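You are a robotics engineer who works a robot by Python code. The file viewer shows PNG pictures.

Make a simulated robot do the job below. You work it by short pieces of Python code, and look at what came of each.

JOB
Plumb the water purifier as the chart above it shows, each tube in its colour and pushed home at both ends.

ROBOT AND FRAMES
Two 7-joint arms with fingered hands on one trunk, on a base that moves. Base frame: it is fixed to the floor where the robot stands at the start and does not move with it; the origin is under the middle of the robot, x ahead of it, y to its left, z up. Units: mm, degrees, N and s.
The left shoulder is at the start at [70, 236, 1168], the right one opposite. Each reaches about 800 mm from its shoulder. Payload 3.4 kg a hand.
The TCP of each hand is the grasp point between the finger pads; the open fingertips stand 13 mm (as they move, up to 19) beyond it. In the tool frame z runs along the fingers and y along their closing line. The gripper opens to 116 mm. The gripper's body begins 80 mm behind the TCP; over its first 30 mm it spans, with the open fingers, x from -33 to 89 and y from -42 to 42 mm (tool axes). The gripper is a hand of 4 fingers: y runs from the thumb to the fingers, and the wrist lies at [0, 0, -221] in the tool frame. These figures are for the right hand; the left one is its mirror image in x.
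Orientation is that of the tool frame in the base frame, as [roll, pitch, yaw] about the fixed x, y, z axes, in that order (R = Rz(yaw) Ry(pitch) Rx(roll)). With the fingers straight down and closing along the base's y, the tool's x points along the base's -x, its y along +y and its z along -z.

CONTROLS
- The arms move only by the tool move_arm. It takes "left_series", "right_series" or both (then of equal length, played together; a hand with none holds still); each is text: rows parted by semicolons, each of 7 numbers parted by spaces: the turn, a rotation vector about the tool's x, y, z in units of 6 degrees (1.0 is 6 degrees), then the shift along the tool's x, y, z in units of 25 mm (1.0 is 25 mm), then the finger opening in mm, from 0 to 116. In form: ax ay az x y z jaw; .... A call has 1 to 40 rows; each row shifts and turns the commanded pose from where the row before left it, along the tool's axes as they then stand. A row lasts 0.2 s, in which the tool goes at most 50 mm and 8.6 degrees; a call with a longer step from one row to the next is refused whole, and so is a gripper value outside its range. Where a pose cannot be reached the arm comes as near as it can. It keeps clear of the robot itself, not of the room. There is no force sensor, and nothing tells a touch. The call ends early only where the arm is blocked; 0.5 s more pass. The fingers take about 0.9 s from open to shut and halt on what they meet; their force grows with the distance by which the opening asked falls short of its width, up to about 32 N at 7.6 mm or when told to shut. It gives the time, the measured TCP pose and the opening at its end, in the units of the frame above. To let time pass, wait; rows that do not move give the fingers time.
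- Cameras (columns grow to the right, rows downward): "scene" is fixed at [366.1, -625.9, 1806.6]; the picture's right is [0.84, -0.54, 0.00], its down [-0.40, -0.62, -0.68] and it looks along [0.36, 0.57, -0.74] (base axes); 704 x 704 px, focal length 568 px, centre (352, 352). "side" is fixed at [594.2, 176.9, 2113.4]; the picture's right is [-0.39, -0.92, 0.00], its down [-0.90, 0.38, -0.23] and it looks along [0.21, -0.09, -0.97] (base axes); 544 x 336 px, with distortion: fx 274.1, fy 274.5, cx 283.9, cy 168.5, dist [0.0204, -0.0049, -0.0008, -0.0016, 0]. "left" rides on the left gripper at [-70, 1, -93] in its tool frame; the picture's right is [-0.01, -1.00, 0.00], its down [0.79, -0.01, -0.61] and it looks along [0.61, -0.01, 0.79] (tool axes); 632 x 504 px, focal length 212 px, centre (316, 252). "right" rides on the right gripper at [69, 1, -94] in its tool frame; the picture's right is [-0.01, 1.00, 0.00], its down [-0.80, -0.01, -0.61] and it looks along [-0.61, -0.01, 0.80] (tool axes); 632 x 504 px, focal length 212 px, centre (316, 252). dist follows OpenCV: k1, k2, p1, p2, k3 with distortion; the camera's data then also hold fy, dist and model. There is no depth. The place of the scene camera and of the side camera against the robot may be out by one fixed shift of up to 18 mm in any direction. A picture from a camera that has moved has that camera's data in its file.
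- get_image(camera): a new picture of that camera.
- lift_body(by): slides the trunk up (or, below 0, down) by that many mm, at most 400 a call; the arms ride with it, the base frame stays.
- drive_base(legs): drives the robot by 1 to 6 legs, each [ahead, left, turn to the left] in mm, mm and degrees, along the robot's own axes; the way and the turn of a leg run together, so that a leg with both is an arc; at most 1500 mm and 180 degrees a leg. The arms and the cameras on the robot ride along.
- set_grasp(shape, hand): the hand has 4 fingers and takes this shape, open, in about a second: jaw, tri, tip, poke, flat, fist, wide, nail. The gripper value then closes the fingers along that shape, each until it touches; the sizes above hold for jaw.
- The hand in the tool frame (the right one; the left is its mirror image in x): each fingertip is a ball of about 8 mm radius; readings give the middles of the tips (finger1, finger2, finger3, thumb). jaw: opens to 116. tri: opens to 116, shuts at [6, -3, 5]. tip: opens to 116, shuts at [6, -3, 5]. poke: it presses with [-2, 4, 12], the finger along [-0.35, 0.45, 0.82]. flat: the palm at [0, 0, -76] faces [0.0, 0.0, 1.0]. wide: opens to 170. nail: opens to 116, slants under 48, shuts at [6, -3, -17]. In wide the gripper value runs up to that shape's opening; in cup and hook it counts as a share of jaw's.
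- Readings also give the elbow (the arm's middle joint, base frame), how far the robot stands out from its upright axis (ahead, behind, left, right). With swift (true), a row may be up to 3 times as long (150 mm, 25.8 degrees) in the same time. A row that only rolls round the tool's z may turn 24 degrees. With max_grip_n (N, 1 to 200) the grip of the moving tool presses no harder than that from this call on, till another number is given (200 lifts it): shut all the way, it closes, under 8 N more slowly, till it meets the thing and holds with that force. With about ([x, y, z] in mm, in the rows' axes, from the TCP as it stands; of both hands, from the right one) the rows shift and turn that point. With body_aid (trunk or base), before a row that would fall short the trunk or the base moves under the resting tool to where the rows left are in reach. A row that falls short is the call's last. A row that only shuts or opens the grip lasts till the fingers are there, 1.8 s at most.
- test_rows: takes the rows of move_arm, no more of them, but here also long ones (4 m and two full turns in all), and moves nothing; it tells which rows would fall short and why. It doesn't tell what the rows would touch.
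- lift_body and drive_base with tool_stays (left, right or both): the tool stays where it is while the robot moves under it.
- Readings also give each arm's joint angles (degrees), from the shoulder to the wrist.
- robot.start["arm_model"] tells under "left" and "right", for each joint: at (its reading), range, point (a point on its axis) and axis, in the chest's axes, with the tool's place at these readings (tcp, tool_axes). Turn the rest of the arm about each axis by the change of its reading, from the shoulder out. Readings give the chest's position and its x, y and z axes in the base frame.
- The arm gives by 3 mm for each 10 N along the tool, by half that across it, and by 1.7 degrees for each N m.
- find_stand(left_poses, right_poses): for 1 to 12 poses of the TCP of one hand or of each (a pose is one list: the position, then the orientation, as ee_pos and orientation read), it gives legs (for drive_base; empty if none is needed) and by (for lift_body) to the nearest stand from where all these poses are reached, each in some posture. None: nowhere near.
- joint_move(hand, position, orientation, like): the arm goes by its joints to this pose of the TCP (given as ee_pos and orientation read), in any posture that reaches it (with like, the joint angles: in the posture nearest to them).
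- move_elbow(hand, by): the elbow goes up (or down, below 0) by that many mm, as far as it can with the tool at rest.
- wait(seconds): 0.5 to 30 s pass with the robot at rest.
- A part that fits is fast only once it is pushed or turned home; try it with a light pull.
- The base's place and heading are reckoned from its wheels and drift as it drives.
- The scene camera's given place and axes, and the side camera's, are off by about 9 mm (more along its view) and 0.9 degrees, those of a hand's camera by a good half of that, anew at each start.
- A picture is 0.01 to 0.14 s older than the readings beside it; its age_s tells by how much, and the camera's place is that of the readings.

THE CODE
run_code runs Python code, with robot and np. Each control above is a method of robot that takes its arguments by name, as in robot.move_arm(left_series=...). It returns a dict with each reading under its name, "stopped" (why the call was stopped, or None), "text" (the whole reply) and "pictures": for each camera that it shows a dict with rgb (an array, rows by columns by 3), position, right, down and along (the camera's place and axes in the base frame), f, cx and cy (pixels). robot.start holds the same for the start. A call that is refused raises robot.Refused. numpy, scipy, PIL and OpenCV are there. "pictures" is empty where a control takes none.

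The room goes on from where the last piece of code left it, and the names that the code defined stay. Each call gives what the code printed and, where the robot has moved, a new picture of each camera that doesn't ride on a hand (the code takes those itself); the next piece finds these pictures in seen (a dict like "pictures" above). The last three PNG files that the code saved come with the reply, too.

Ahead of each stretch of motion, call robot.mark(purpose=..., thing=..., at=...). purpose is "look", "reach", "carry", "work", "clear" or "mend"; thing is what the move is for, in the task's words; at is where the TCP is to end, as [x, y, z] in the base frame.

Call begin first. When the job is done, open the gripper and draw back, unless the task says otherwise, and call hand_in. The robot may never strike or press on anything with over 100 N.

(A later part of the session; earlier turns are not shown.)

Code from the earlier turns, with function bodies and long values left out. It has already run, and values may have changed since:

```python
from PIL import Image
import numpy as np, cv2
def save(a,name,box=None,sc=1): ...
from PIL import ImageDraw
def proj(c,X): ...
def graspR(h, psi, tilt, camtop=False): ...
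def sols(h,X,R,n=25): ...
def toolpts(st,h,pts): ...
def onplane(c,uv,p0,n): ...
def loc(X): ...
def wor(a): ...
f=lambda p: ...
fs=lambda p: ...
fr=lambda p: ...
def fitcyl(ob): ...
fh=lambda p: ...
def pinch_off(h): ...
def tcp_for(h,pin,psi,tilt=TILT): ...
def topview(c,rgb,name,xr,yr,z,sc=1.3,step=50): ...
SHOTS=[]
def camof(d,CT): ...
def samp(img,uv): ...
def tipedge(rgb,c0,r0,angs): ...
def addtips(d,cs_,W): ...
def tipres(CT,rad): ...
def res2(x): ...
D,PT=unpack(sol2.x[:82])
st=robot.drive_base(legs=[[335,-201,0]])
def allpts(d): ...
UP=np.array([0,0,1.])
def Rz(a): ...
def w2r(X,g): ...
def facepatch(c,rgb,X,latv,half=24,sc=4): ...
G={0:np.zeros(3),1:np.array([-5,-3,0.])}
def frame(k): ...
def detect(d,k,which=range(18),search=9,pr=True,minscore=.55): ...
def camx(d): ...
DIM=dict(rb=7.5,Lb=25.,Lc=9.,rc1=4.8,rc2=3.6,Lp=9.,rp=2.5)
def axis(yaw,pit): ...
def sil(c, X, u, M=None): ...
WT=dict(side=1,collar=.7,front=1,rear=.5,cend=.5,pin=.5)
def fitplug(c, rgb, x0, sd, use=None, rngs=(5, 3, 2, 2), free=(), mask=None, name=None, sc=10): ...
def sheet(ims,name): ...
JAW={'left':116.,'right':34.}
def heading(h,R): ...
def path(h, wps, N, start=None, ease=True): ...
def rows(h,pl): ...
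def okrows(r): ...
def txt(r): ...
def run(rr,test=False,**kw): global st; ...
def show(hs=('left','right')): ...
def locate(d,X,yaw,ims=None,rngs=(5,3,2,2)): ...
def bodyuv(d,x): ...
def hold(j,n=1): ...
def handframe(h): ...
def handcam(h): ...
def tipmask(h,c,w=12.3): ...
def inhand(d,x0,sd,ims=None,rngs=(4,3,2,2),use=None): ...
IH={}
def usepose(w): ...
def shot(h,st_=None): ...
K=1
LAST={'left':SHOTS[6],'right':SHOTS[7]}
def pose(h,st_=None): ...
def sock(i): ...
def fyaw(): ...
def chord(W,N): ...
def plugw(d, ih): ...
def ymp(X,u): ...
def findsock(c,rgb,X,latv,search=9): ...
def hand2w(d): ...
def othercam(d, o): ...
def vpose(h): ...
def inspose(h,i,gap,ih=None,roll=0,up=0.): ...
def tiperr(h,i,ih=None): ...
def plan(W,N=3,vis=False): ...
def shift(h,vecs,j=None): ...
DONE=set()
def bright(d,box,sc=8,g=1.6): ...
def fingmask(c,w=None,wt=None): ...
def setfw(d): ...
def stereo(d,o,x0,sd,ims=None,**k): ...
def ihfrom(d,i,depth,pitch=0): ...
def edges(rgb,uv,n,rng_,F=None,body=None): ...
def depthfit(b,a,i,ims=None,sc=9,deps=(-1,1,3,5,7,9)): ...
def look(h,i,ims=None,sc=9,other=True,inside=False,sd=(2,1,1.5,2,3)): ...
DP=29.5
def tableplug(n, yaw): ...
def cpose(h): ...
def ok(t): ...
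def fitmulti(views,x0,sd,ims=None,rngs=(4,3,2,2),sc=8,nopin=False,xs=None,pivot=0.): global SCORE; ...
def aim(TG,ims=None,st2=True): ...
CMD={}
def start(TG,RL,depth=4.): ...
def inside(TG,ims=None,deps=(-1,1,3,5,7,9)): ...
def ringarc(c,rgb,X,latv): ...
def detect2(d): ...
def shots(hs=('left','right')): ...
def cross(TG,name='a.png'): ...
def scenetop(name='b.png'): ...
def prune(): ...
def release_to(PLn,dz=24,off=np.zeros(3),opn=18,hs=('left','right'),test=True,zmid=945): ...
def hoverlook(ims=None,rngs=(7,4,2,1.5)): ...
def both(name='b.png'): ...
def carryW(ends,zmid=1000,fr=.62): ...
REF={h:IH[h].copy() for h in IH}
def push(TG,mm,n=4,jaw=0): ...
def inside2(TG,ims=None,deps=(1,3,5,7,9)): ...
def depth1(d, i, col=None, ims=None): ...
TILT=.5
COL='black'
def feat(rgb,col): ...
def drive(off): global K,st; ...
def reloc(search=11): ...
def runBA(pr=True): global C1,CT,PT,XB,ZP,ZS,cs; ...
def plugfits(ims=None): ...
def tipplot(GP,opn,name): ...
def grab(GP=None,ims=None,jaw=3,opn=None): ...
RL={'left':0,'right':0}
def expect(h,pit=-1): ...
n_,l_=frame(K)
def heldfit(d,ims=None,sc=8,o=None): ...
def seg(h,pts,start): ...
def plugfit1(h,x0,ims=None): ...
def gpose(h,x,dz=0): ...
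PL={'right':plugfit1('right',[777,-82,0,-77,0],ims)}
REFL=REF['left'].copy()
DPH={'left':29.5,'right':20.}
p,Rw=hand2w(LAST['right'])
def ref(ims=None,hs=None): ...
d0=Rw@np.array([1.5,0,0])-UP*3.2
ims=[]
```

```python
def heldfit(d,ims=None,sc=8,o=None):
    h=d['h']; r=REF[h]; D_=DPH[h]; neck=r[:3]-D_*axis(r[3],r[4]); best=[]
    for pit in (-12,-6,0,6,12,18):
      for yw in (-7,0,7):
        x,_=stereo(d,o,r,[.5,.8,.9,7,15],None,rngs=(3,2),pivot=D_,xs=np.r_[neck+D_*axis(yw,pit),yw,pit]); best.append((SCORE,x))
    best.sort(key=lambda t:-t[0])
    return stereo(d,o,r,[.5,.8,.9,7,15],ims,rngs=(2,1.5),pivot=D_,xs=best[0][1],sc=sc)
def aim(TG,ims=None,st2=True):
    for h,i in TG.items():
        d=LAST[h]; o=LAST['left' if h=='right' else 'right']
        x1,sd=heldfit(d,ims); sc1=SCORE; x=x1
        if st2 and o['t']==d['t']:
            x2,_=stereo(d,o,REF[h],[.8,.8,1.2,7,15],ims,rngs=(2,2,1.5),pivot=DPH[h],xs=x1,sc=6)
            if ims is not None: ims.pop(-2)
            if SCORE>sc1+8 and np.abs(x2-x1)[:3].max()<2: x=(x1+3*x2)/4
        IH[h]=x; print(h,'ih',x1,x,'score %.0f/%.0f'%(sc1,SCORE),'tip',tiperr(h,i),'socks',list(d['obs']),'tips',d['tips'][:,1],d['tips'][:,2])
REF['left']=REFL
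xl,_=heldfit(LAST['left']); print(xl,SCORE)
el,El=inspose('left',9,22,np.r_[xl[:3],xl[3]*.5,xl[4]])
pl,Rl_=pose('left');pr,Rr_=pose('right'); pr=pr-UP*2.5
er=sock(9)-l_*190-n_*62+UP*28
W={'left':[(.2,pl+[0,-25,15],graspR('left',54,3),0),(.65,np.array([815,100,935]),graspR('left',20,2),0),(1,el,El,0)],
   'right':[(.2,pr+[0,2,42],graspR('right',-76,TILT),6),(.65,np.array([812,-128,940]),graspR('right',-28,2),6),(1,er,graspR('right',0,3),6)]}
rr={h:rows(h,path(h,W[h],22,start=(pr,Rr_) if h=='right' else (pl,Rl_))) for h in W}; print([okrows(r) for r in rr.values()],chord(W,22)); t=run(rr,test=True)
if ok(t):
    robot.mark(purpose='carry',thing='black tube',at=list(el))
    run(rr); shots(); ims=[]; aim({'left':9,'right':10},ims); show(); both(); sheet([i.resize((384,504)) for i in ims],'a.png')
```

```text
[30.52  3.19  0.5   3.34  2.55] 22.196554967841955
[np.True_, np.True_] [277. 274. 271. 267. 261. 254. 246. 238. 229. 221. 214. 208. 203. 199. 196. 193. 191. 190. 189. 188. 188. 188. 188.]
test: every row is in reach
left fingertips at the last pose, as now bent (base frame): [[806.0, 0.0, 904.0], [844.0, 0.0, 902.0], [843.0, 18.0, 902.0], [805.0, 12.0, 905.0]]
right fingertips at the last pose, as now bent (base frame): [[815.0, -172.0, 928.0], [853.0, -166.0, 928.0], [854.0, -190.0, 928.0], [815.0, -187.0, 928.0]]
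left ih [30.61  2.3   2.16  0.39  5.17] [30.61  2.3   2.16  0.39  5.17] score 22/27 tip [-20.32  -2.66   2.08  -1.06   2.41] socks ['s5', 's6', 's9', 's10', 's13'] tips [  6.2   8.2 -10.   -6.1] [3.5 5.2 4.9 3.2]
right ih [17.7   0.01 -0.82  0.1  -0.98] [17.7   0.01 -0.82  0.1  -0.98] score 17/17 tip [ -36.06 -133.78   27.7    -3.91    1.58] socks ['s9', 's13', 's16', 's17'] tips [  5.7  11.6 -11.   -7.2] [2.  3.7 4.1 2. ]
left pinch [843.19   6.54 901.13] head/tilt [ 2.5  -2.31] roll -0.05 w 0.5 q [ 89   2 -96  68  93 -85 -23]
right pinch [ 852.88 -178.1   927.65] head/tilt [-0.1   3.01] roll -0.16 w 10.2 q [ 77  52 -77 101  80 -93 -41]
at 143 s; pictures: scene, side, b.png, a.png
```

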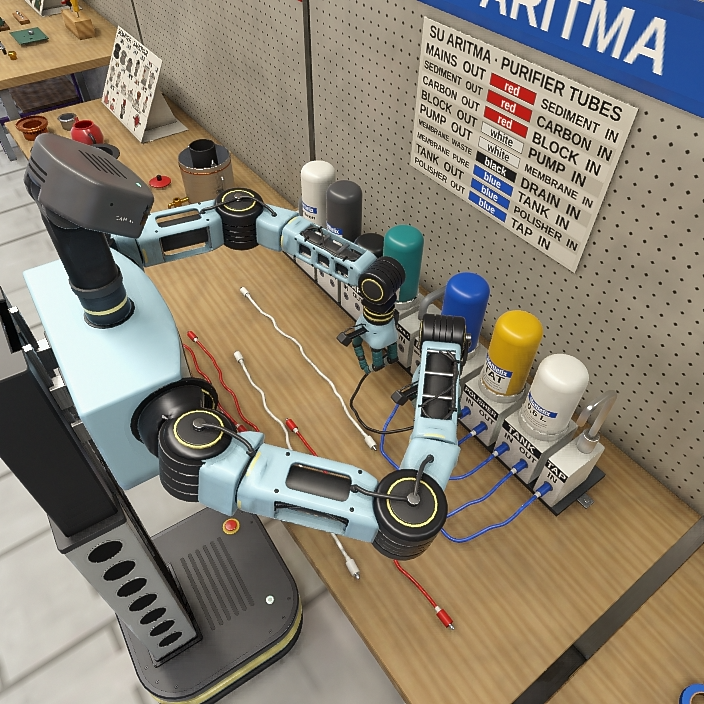

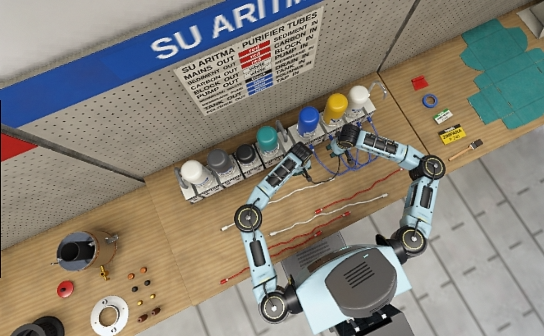

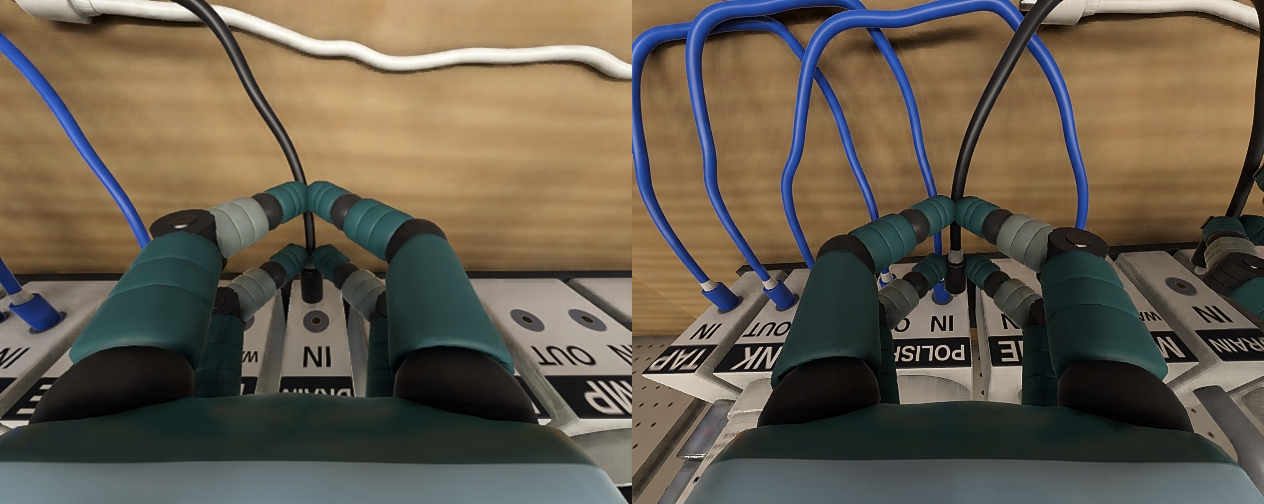

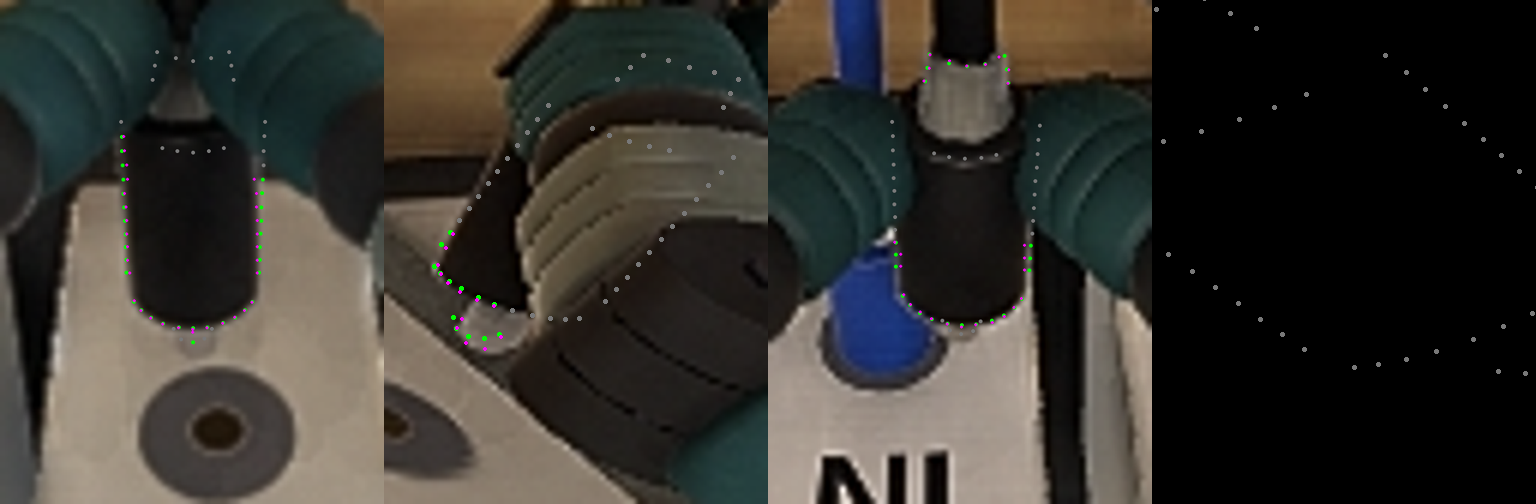

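```python
def rect(d,X,yaw,z,sc=14,L=(-40,16),Wd=13):
    u=axis(yaw,0);v=axis(yaw+90,0); a=np.arange(L[0],L[1],1/sc);b=np.arange(Wd,-Wd,-1/sc); A,B=np.meshgrid(a,b)
    Wp=np.r_[X[:2],z]+A[...,None]*u+B[...,None]*v; uv=proj(camx(d),Wp)-.5
    im=Image.fromarray(cv2.remap(d['rgb'],uv[...,0].astype(np.float32),uv[...,1].astype(np.float32),cv2.INTER_CUBIC)); dr=ImageDraw.Draw(im)
    for t in (-32,-24,0,9): dr.line([(t-L[0])*sc,0,(t-L[0])*sc,im.height],fill=(0,255,0))
    for t in (-7.35,-2.3,2.3,7.35): dr.line([0,(Wd-t)*sc,im.width,(Wd-t)*sc],fill=(0,255,0))
    return im
def find(h,t): return [d for d in SHOTS if d['h']==h and abs(d['t']-t)<.9]
print([(d['h'][0],d['t']) for d in SHOTS])
d1=find('left',89)[0]; X=w2r(PT['kR'],G[1])+axis(-86,0)*12
x,e,_=fitplug(camx(d1),d1['rgb'],[*X,-86,0],np.array([3,3,.05,5,.1]),free=('rb','Lb','Lc'),rngs=(4,3,2,2)); print(x); i1=rect(d1,x,x[3],ZP)
d2=find('left',60)[0]; X=w2r(PT['b1L'],G[1])+axis(94,0)*9
x,e,_=fitplug(camx(d2),d2['rgb'],[*X,94,0],np.array([3,3,.05,5,.1]),free=('rb','Lb','Lc'),rngs=(5,3,2,2)); print(x); i2=rect(d2,x,x[3],ZP)
d3=find('left',81)[0]; X=w2r(PT['r3L'],G[1])+axis(94,0)*9
x,e,_=fitplug(camx(d3),d3['rgb'],[*X,94,0],np.array([3,3,.05,5,.1]),free=('rb','Lb','Lc'),rngs=(5,3,2,2)); print(x); i3=rect(d3,x,x[3],ZP)
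o=Image.new('RGB',(i1.width,i1.height*3)); [o.paste(i,(0,k*i1.height)) for k,i in enumerate((i1,i2,i3))]; o.save('a.png')
```

```text
[('l', 12.9), ('r', 12.9), ('l', 15.9), ('r', 15.9), ('l', 18.2), ('r', 18.2), ('l', 20.8), ('r', 20.8), ('l', 26.9), ('r', 26.9), ('l', 28.1), ('r', 28.1), ('l', 29.7), ('r', 29.7), ('l', 31.0), ('r', 31.0), ('l', 32.0), ('r', 32.0), ('l', 34.9), ('r', 34.9), ('l', 37.6), ('r', 37.6), ('l', 39.1), ('r', 39.1), ('l', 40.5), ('r', 40.5), ('r', 43.7), ('l', 43.7), ('r', 45.7), ('l', 45.7), ('r', 48.4), ('l', 48.4), ('r', 51.2), ('l', 51.2), ('r', 52.6), ('l', 52.6), ('l', 60.0), ('r', 60.0), ('l', 62.1), ('r', 62.1), ('l', 68.0), ('r', 68.0), ('l', 70.2), ('r', 70.2), ('l', 72.3), ('r', 72.3), ('l', 73.7), ('r', 73.7), ('l', 80.8), ('r', 80.8), ('l', 83.5), ('r', 83.5), ('l', 88.8), ('r', 88.8), ('l', 90.8), ('r', 90.8), ('l', 93.8), ('r', 93.8), ('l', 96.8), ('r', 96.8), ('l', 99.0), ('r', 99.0), ('l', 100.9), ('r', 100.9), ('l', 102.3), ('r', 102.3), ('l', 111.6), ('r', 111.6), ('l', 114.2), ('r', 114.2), ('l', 120.2), ('r', 120.2), ('l', 123.6), ('r', 123.6), ('l', 125.4), ('r', 125.4), ('l', 128.6), ('r', 128.6), ('r', 130.9), ('r', 133.3), ('r', 137.4), ('l', 143.3), ('r', 143.3)]
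[765.82 -49.94 848.07 -85.41   0.     7.39  24.07   7.46]
[651.79 111.12 848.07  94.02  -0.     7.34  24.87   7.  ]
[620.47   6.87 848.07  94.49   0.     7.39  24.54   8.32]
at 143 s; pictures: a.png
```

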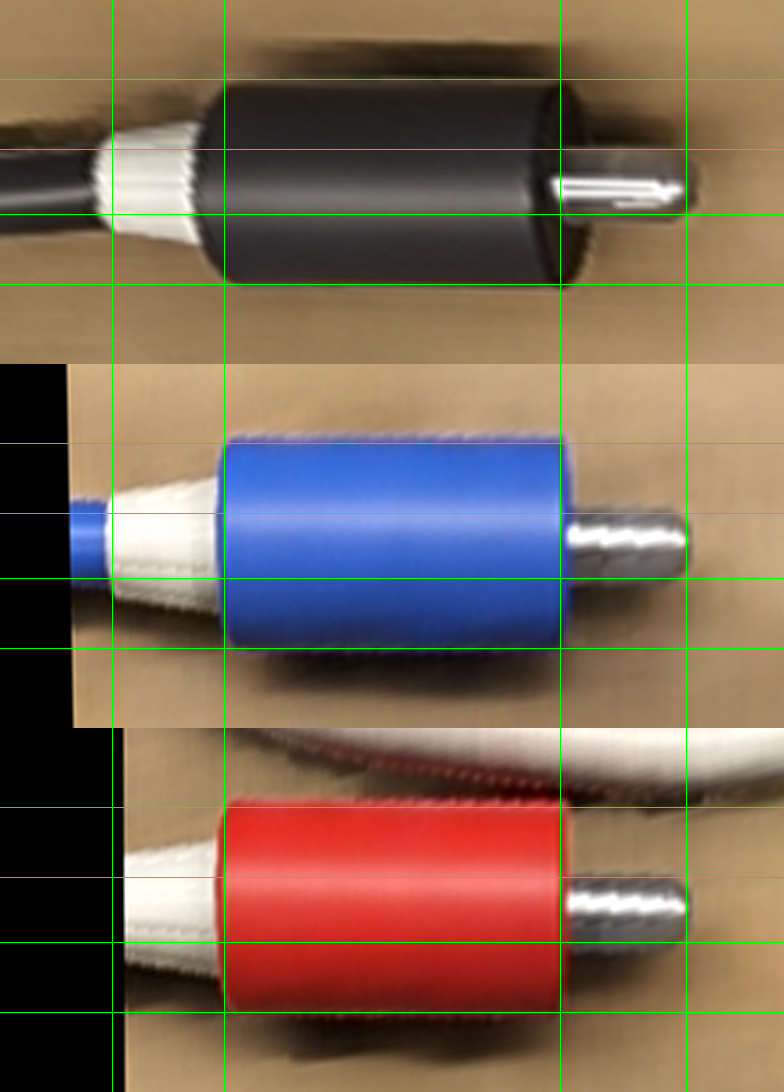

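```python
_sil=sil
def sil(c,X,u,M=None):
    M=dict(M or DIM); M['Lp']=9.8; M['rp']=2.7
    if COL=='black': M['rb']=7.1
    return _sil(c,X,u,M)
WT['pin']=.5; DIM['Lb']=24.3
ims=[]; aim({'left':9},ims); sheet(ims,'a.png')
x2,_=stereo(LAST['left'],LAST['right'],REF['left'],[.8,.8,1.2,7,15],None,rngs=(2,2,1.5),pivot=29.5,xs=IH['left']); print(x2,tiperr('left',9,x2),x2[:3]-29.5*axis(*x2[3:]))
```

```text
left ih [30.01  2.38  3.26  1.51  8.42] [30.56  2.41  2.91  1.84  8.92] score 27/36 tip [-20.37  -2.33   3.42   0.37   6.16] socks ['s5', 's6', 's9', 's10', 's13'] tips [  6.2   8.2 -10.   -6.1] [3.5 5.2 4.9 3.2]
[30.75  2.42  2.79  1.95  9.08] [-20.19  -2.31   3.32   0.48   6.33] [ 1.63  1.43 -1.87]
at 143 s; pictures: a.png
```

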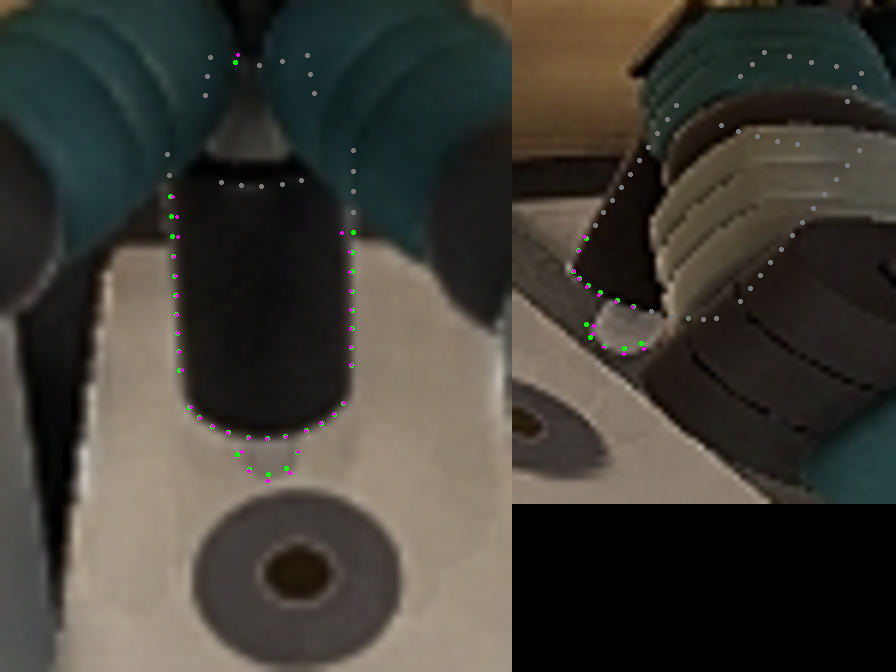

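```python
def start(TG,RL,depth=4.,up=None):
    W={}; up=up or {}
    for h,i in TG.items():
        p1,R1=inspose(h,i,4,roll=RL[h],up=up.get(h,0)); p2,R2=inspose(h,i,-depth,roll=RL[h],up=up.get(h,0)); W[h]=[(.6,p1,R1,JAW[h]),(1,p2,R2,JAW[h])]; CMD[h]=(p2,R2)
    rr=plan(W,7,vis=True); run({h:np.r_[rr[h],hold(JAW[h])] for h in rr})
    DONE.update(TG.values())
def status(TG,ims=None):
    shots(); out={}
    for h,i in TG.items():
        d=LAST[h]; o=LAST['left' if h=='right' else 'right']; d['loaded']=o['loaded']=True; best=[]
        for dx in (0,-2,-4.5,-7):
            xs=IH[h].copy(); xs[:3]+=dx*axis(xs[3],xs[4])
            x,_=stereo(d,o,IH[h],[3,.8,1.2,4,5],None,rngs=(2.5,2,1.5),pivot=DPH[h],xs=xs,nopin=True); best.append((SCORE,x))
        best.sort(key=lambda t:-t[0])
        x,_=stereo(d,o,IH[h],[3,.8,1.2,4,5],ims,rngs=(1.5,),pivot=DPH[h],xs=best[0][1],nopin=True,sc=6); IH[h]=x; out[h]=tiperr(h,i)
        print(h,'ih',x,'score %.0f'%SCORE,'tip',out[h],'d1 %.1f'%depth1(d,i),'pinch to face %.1f'%((sock(i)-hand2w(d)[0])@frame(K)[0]),'tips',d['tips'][:,1],'pitch',st['chest axes'][0][2],list(d['obs']))
    return out
TG={'left':9}
robot.mark(purpose='work',thing='black tube into DRAIN IN',at=list(sock(9)-n_*48))
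start(TG,RL,4,{'left':3.5}); ims=[]; GAIN=1.7; status(TG,ims); sheet(ims,'a.png'); show(['left'])
```

```text
left ih [29.8   2.52  1.8   2.41  6.88] score 27 tip [ 1.45 -0.09 -1.59  0.42  1.24] d1 -0.5 pinch to face 37.4 tips [  6.2   8.2 -10.   -6.1] pitch -0.0025 ['s5', 's6', 's9', 's12']
left pinch [867.32  10.48 899.81] head/tilt [ 1.87 -5.06] roll 0.06 w 0.5 q [ 88  -2 -94  56  95 -87 -32]
at 145 s; pictures: scene, side, a.png
```

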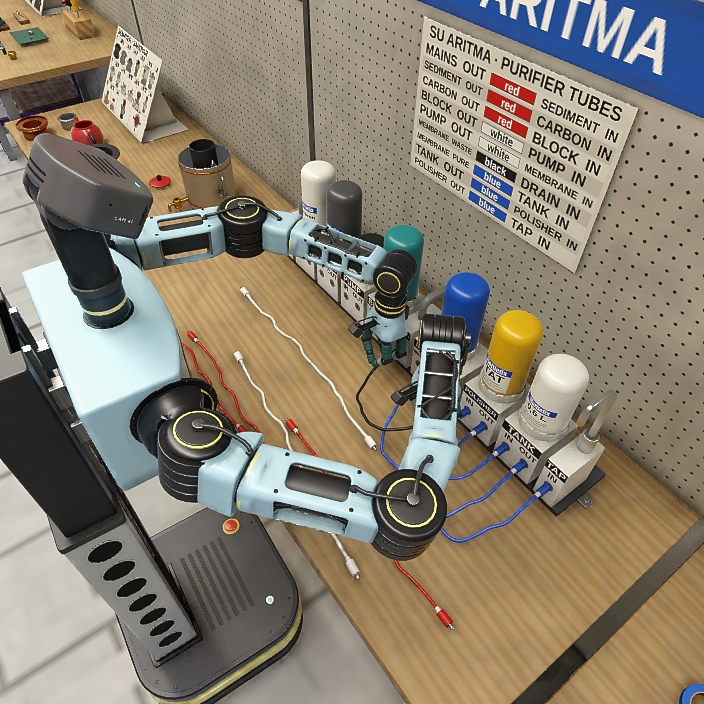

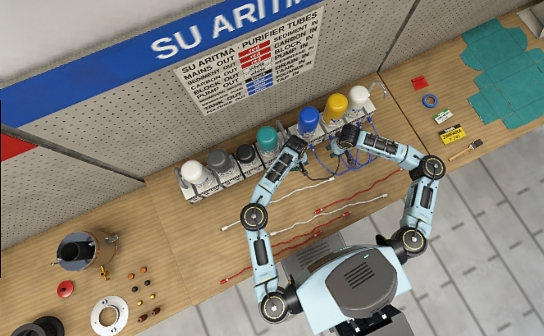

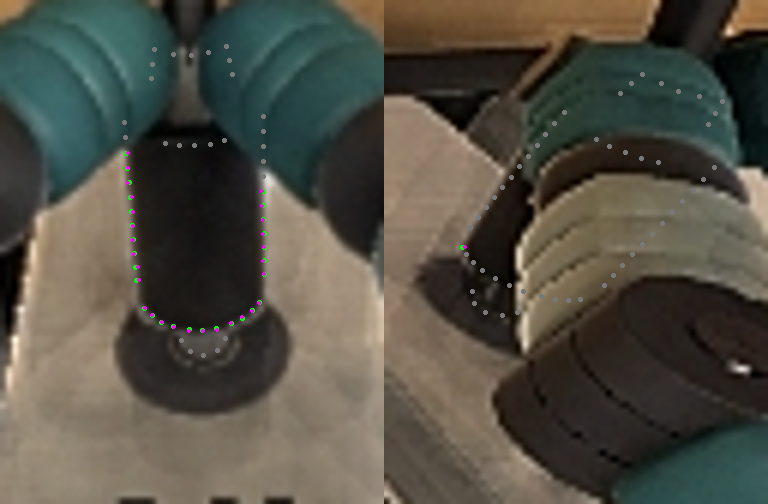

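```python
def zoomsock(h,i,name='a.png',g=2.0):
    ims=[]; n_,l_=frame(K); o='left' if h=='right' else 'right'; x=IH[h]
    for d,c2 in ((LAST[h],handcam(h)),(LAST[o],othercam(LAST[h],LAST[o]))):
        m=proj(camx(d),sock(i)).astype(int)
        ims.append(bright(d,(m[0]-20,m[1]-24,m[0]+20,m[1]+16),17,g))
    sheet(ims,name)
zoomsock('left',9)
x,_=stereo(LAST['left'],LAST['right'],IH['left'],[3,.8,1.2,4,5],None,rngs=(2,1.5),pivot=29.5); print(x,tiperr('left',9,x))
```

```text
[29.81  2.54  1.85  2.58  7.34] [ 1.46 -0.04 -1.47  0.58  1.7 ]
at 145 s; pictures: a.png
```

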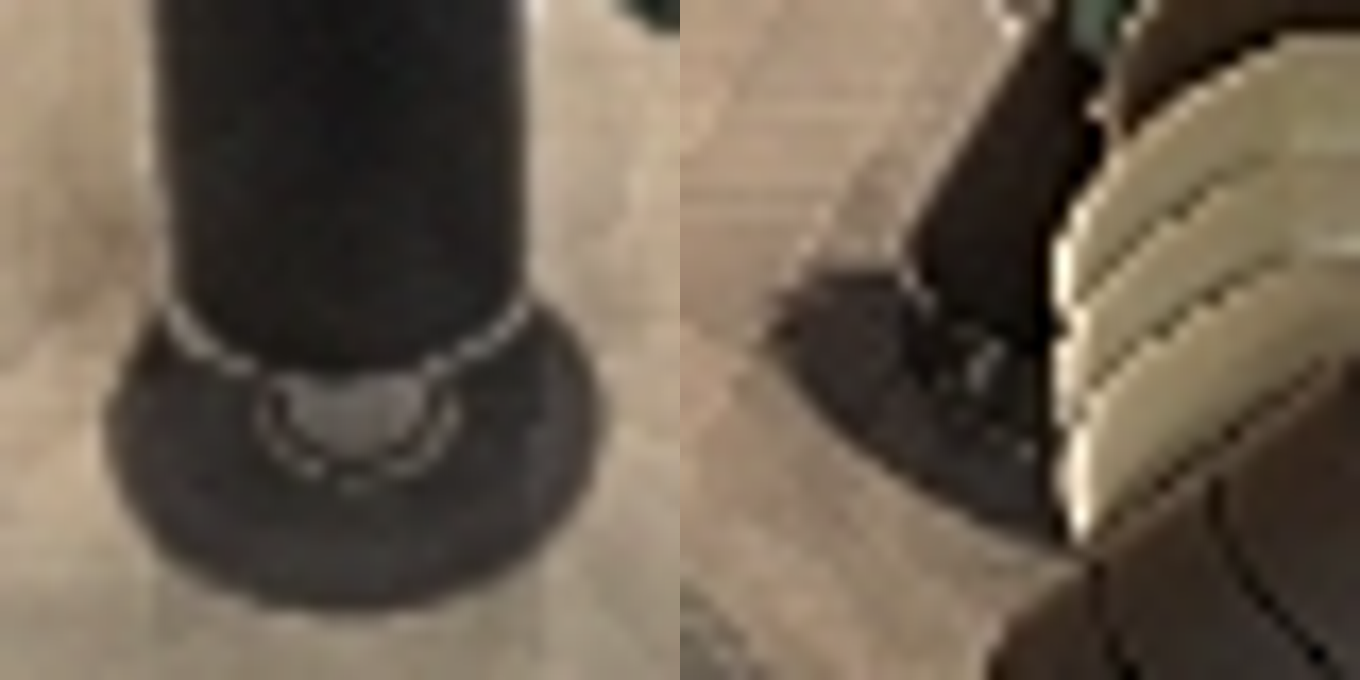

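```python
COL='blue'; ims=[]
for h,t,i in (('left',70.2,13),('right',70.2,16),('right',90.8,15),('left',99,11),('left',45.7,14)):
    d=find(h,t)[0]; print(h,t,depth1(d,i,'blue'))
    m=proj(camx(d),w2r(PT[f's{i}'],G[d['k']])).astype(int); ims.append(bright(d,(m[0]-17,m[1]-17,m[0]+17,m[1]+16),9,2.2))
COL='black'; sheet(ims,'a.png')
```

```text
left 70.2 0.9627195632025776
right 70.2 0.9691515688784451
right 90.8 3.089423925857608
left 99 0.9943980173128026
left 45.7 2.388026406147847
at 145 s; pictures: a.png
```

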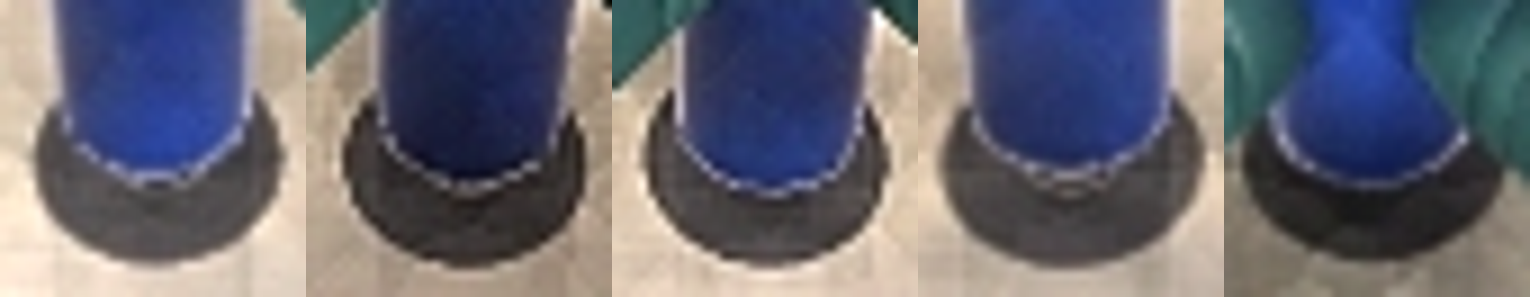

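```python
run({'left':shift('left',[UP*2+n_*.5,n_*2.5+UP*.4,n_*3,n_*3,n_*3,n_*0],0)})
ims=[]; e=status(TG,ims); sheet(ims,'b.png'); zoomsock('left',9)
```

```text
left ih [28.46  3.89 -1.25  4.51  3.18] score 12 tip [12.24  1.25 -0.75  2.49 -2.28] d1 12.1 pinch to face 25.1 tips [ 6.2  6.2 -8.1 -6.1] pitch -0.0017 ['s5', 's6', 's12', 's7', 's9']
at 148 s; pictures: scene, side, b.png, a.png
```

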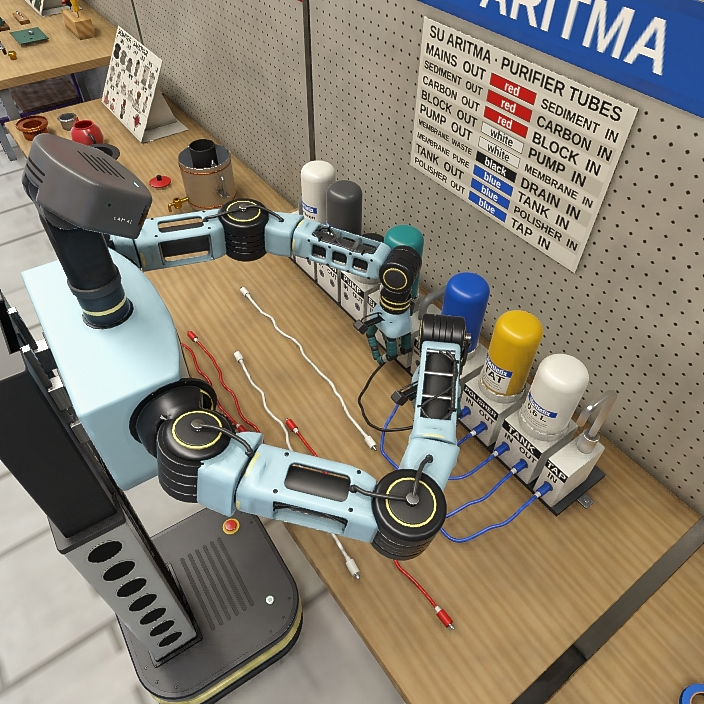

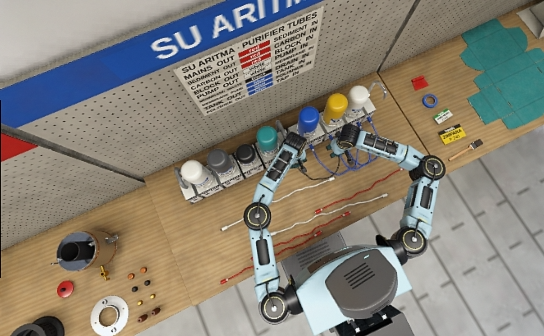

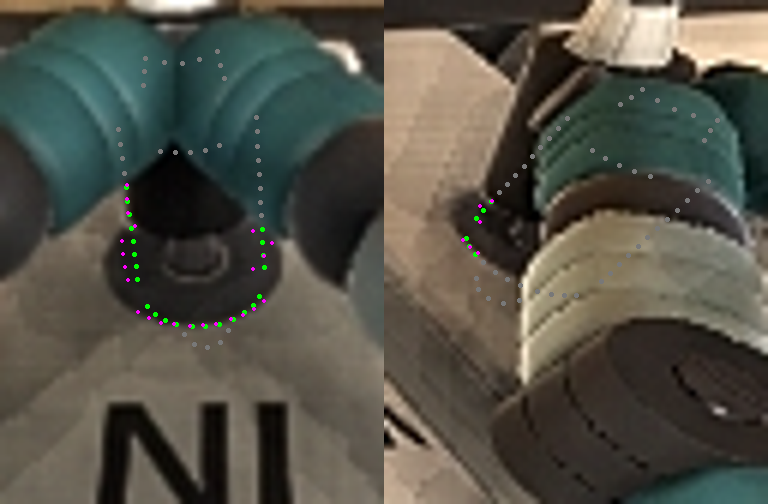

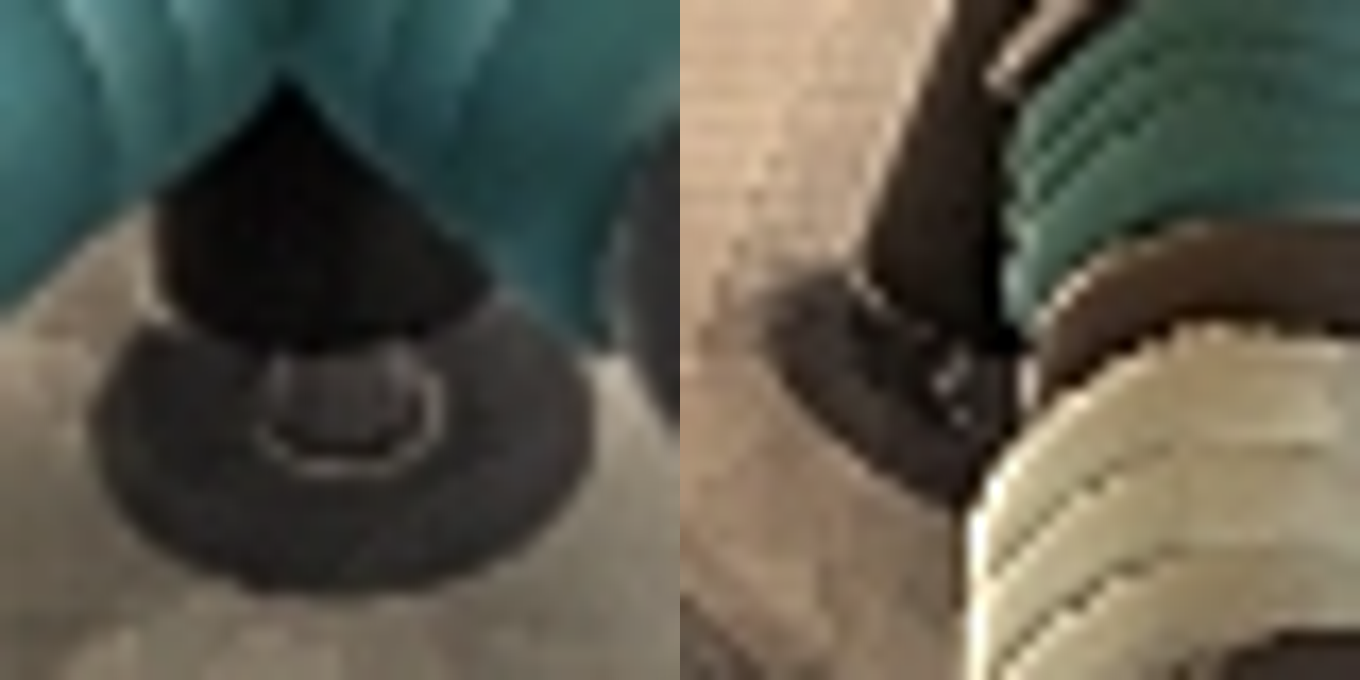

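```python
d=LAST['left'];o=LAST['right']; best=[]
for pit in (15,22,30):
  for yw in (-5,5):
    x0=ihfrom(d,9,.3,pit); xs=x0.copy(); tip=x0[:3]+9*axis(*x0[3:]); xs[3]+=yw; xs[:3]=tip-9*axis(*xs[3:])
    x,_=stereo(d,o,x0,[1,.7,.7,8,12],None,rngs=(4,3,2,1.5),pivot=-9,xs=xs); best.append((SCORE,x)); print(pit,x,'%.0f'%SCORE,tiperr('left',9,x))
best.sort(key=lambda t:-t[0]); x=best[0][1]; print('neck',x[:3]-29*axis(x[3],x[4]),d['tips'])
ims=[]; stereo(d,o,x,[1,.7,.7,8,12],ims,rngs=(1.5,),pivot=-9); sheet(ims+[bright(d,(255,140,365,330),3,1.2)],'a.png')
```

```text
15 [20.21  2.67 -3.89 -0.27 23.62] 26 [ 3.29 -0.4   0.58 -2.11 18.16]
15 [19.7   2.76 -4.04  5.61 19.25] 31 [ 2.95  0.57 -0.18  3.37 13.8 ]
22 [20.22  2.69 -3.88 -0.2  23.74] 26 [ 3.3  -0.37  0.61 -2.05 18.28]
22 [19.7   2.75 -4.03  5.59 19.29] 31 [ 2.95  0.56 -0.16  3.36 13.84]
30 [19.05  3.42 -5.12 -4.   26.49] 16 [ 1.86 -0.13 -0.11 -5.4  21.05]
30 [18.64  2.72 -4.01  6.48 27.69] 11 [ 1.48  0.66  1.22  3.93 22.25]
neck [ -7.55   0.08 -13.6 ] [[-18.8   6.2   3.5]
 [ 19.1   6.2   3.7]
 [ 18.7  -8.1   3.7]
 [-19.   -6.1   3.2]]
at 148 s; pictures: a.png
```

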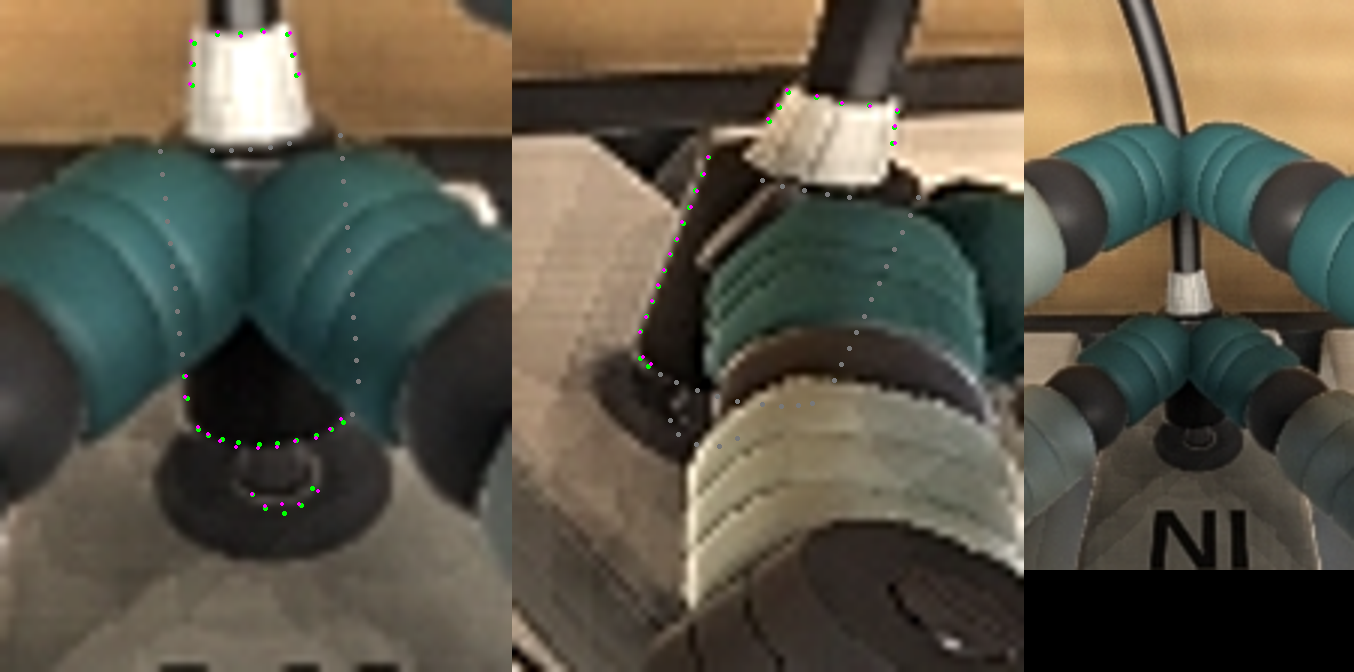

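```python
p,Rw=hand2w(LAST['left']); Xw=p+Rw@x[:3]; uw=Rw@axis(x[3],x[4]); xw=ymp(Xw,uw); print(xw)
Rn=graspR('left',xw[3]-1,xw[4]-2); pn=Xw-uw*31+Rn@np.array([0,0,1.5])
robot.mark(purpose='mend',thing='black tube into DRAIN IN',at=list(pn))
JAW['left']=20; pv,Rv=vpose('left')
r=rows('left',path('left',[(1,pn,Rn,20)],6,start=(pv+n_*1.5,Rv)))
run({'left':np.r_[hold(20),r]}); shots(); d=LAST['left']; p,Rw=hand2w(d); ims=[]
x,_=stereo(d,LAST['right'],ymp(Rw.T@(Xw-p),Rw.T@uw),[2,2,2,5,6],ims,rngs=(4,3,2,1.5)); print(x,SCORE,tiperr('left',9,x),'neck',x[:3]-29.5*axis(x[3],x[4]))
sheet(ims+[bright(d,(255,140,365,310),4,1.1)],'a.png')
```

```text
[897.75  14.15 897.9    7.36  13.8 ]
[30.99 -2.1   5.03  0.23 -2.67] 40.20492759444964 [ 2.57  0.21 -0.53  2.62  8.78] neck [ 1.53 -2.21  6.4 ]
at 152 s; pictures: scene, side, a.png
```

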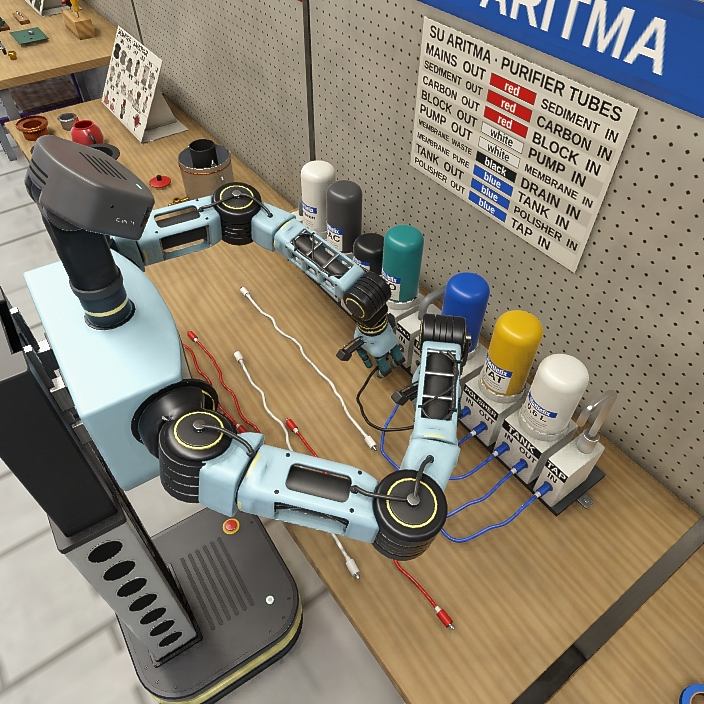

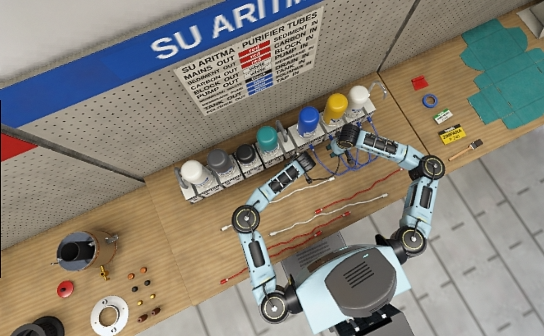

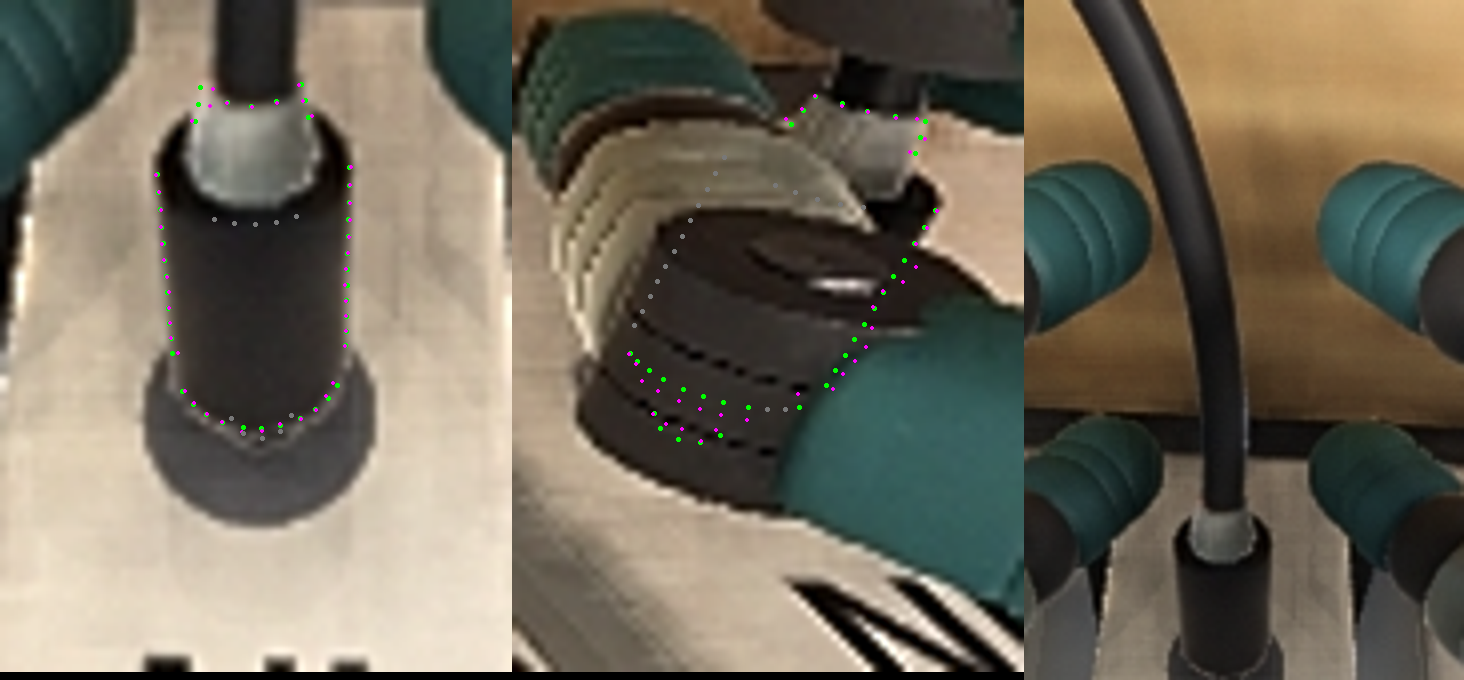

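```python
print(TG,RL,IH,JAW,DPH,x)
show()
```

```text
{'left': 9} {'left': 0, 'right': 0} {'left': array([28.46,  3.89, -1.25,  4.51,  3.18]), 'right': array([17.7 ,  0.01, -0.82,  0.1 , -0.98])} {'left': np.float64(20.0), 'right': np.float64(6.0)} {'left': 29.5, 'right': 17.5} [30.99 -2.1   5.03  0.23 -2.67]
left pinch [867.64  12.86 887.  ] head/tilt [ 6.3  11.93] roll 0.05 w 20.3 q [  91    4 -102   77   82  -76   -9]
right pinch [ 853.87 -178.02  927.38] head/tilt [-0.15  3.  ] roll -0.26 w 10.2 q [ 78  52 -77 101  81 -93 -41]
at 152 s; pictures: none, as the robot has not moved
```

```python
both('b.png'); zoomsock('left',9,'a.png')
sc_=robot.get_image(camera='scene')['pictures']['scene']['rgb']; save(sc_,'c.png',sc=1.5)
```

```text
at 152 s; pictures: b.png, a.png, c.png
```

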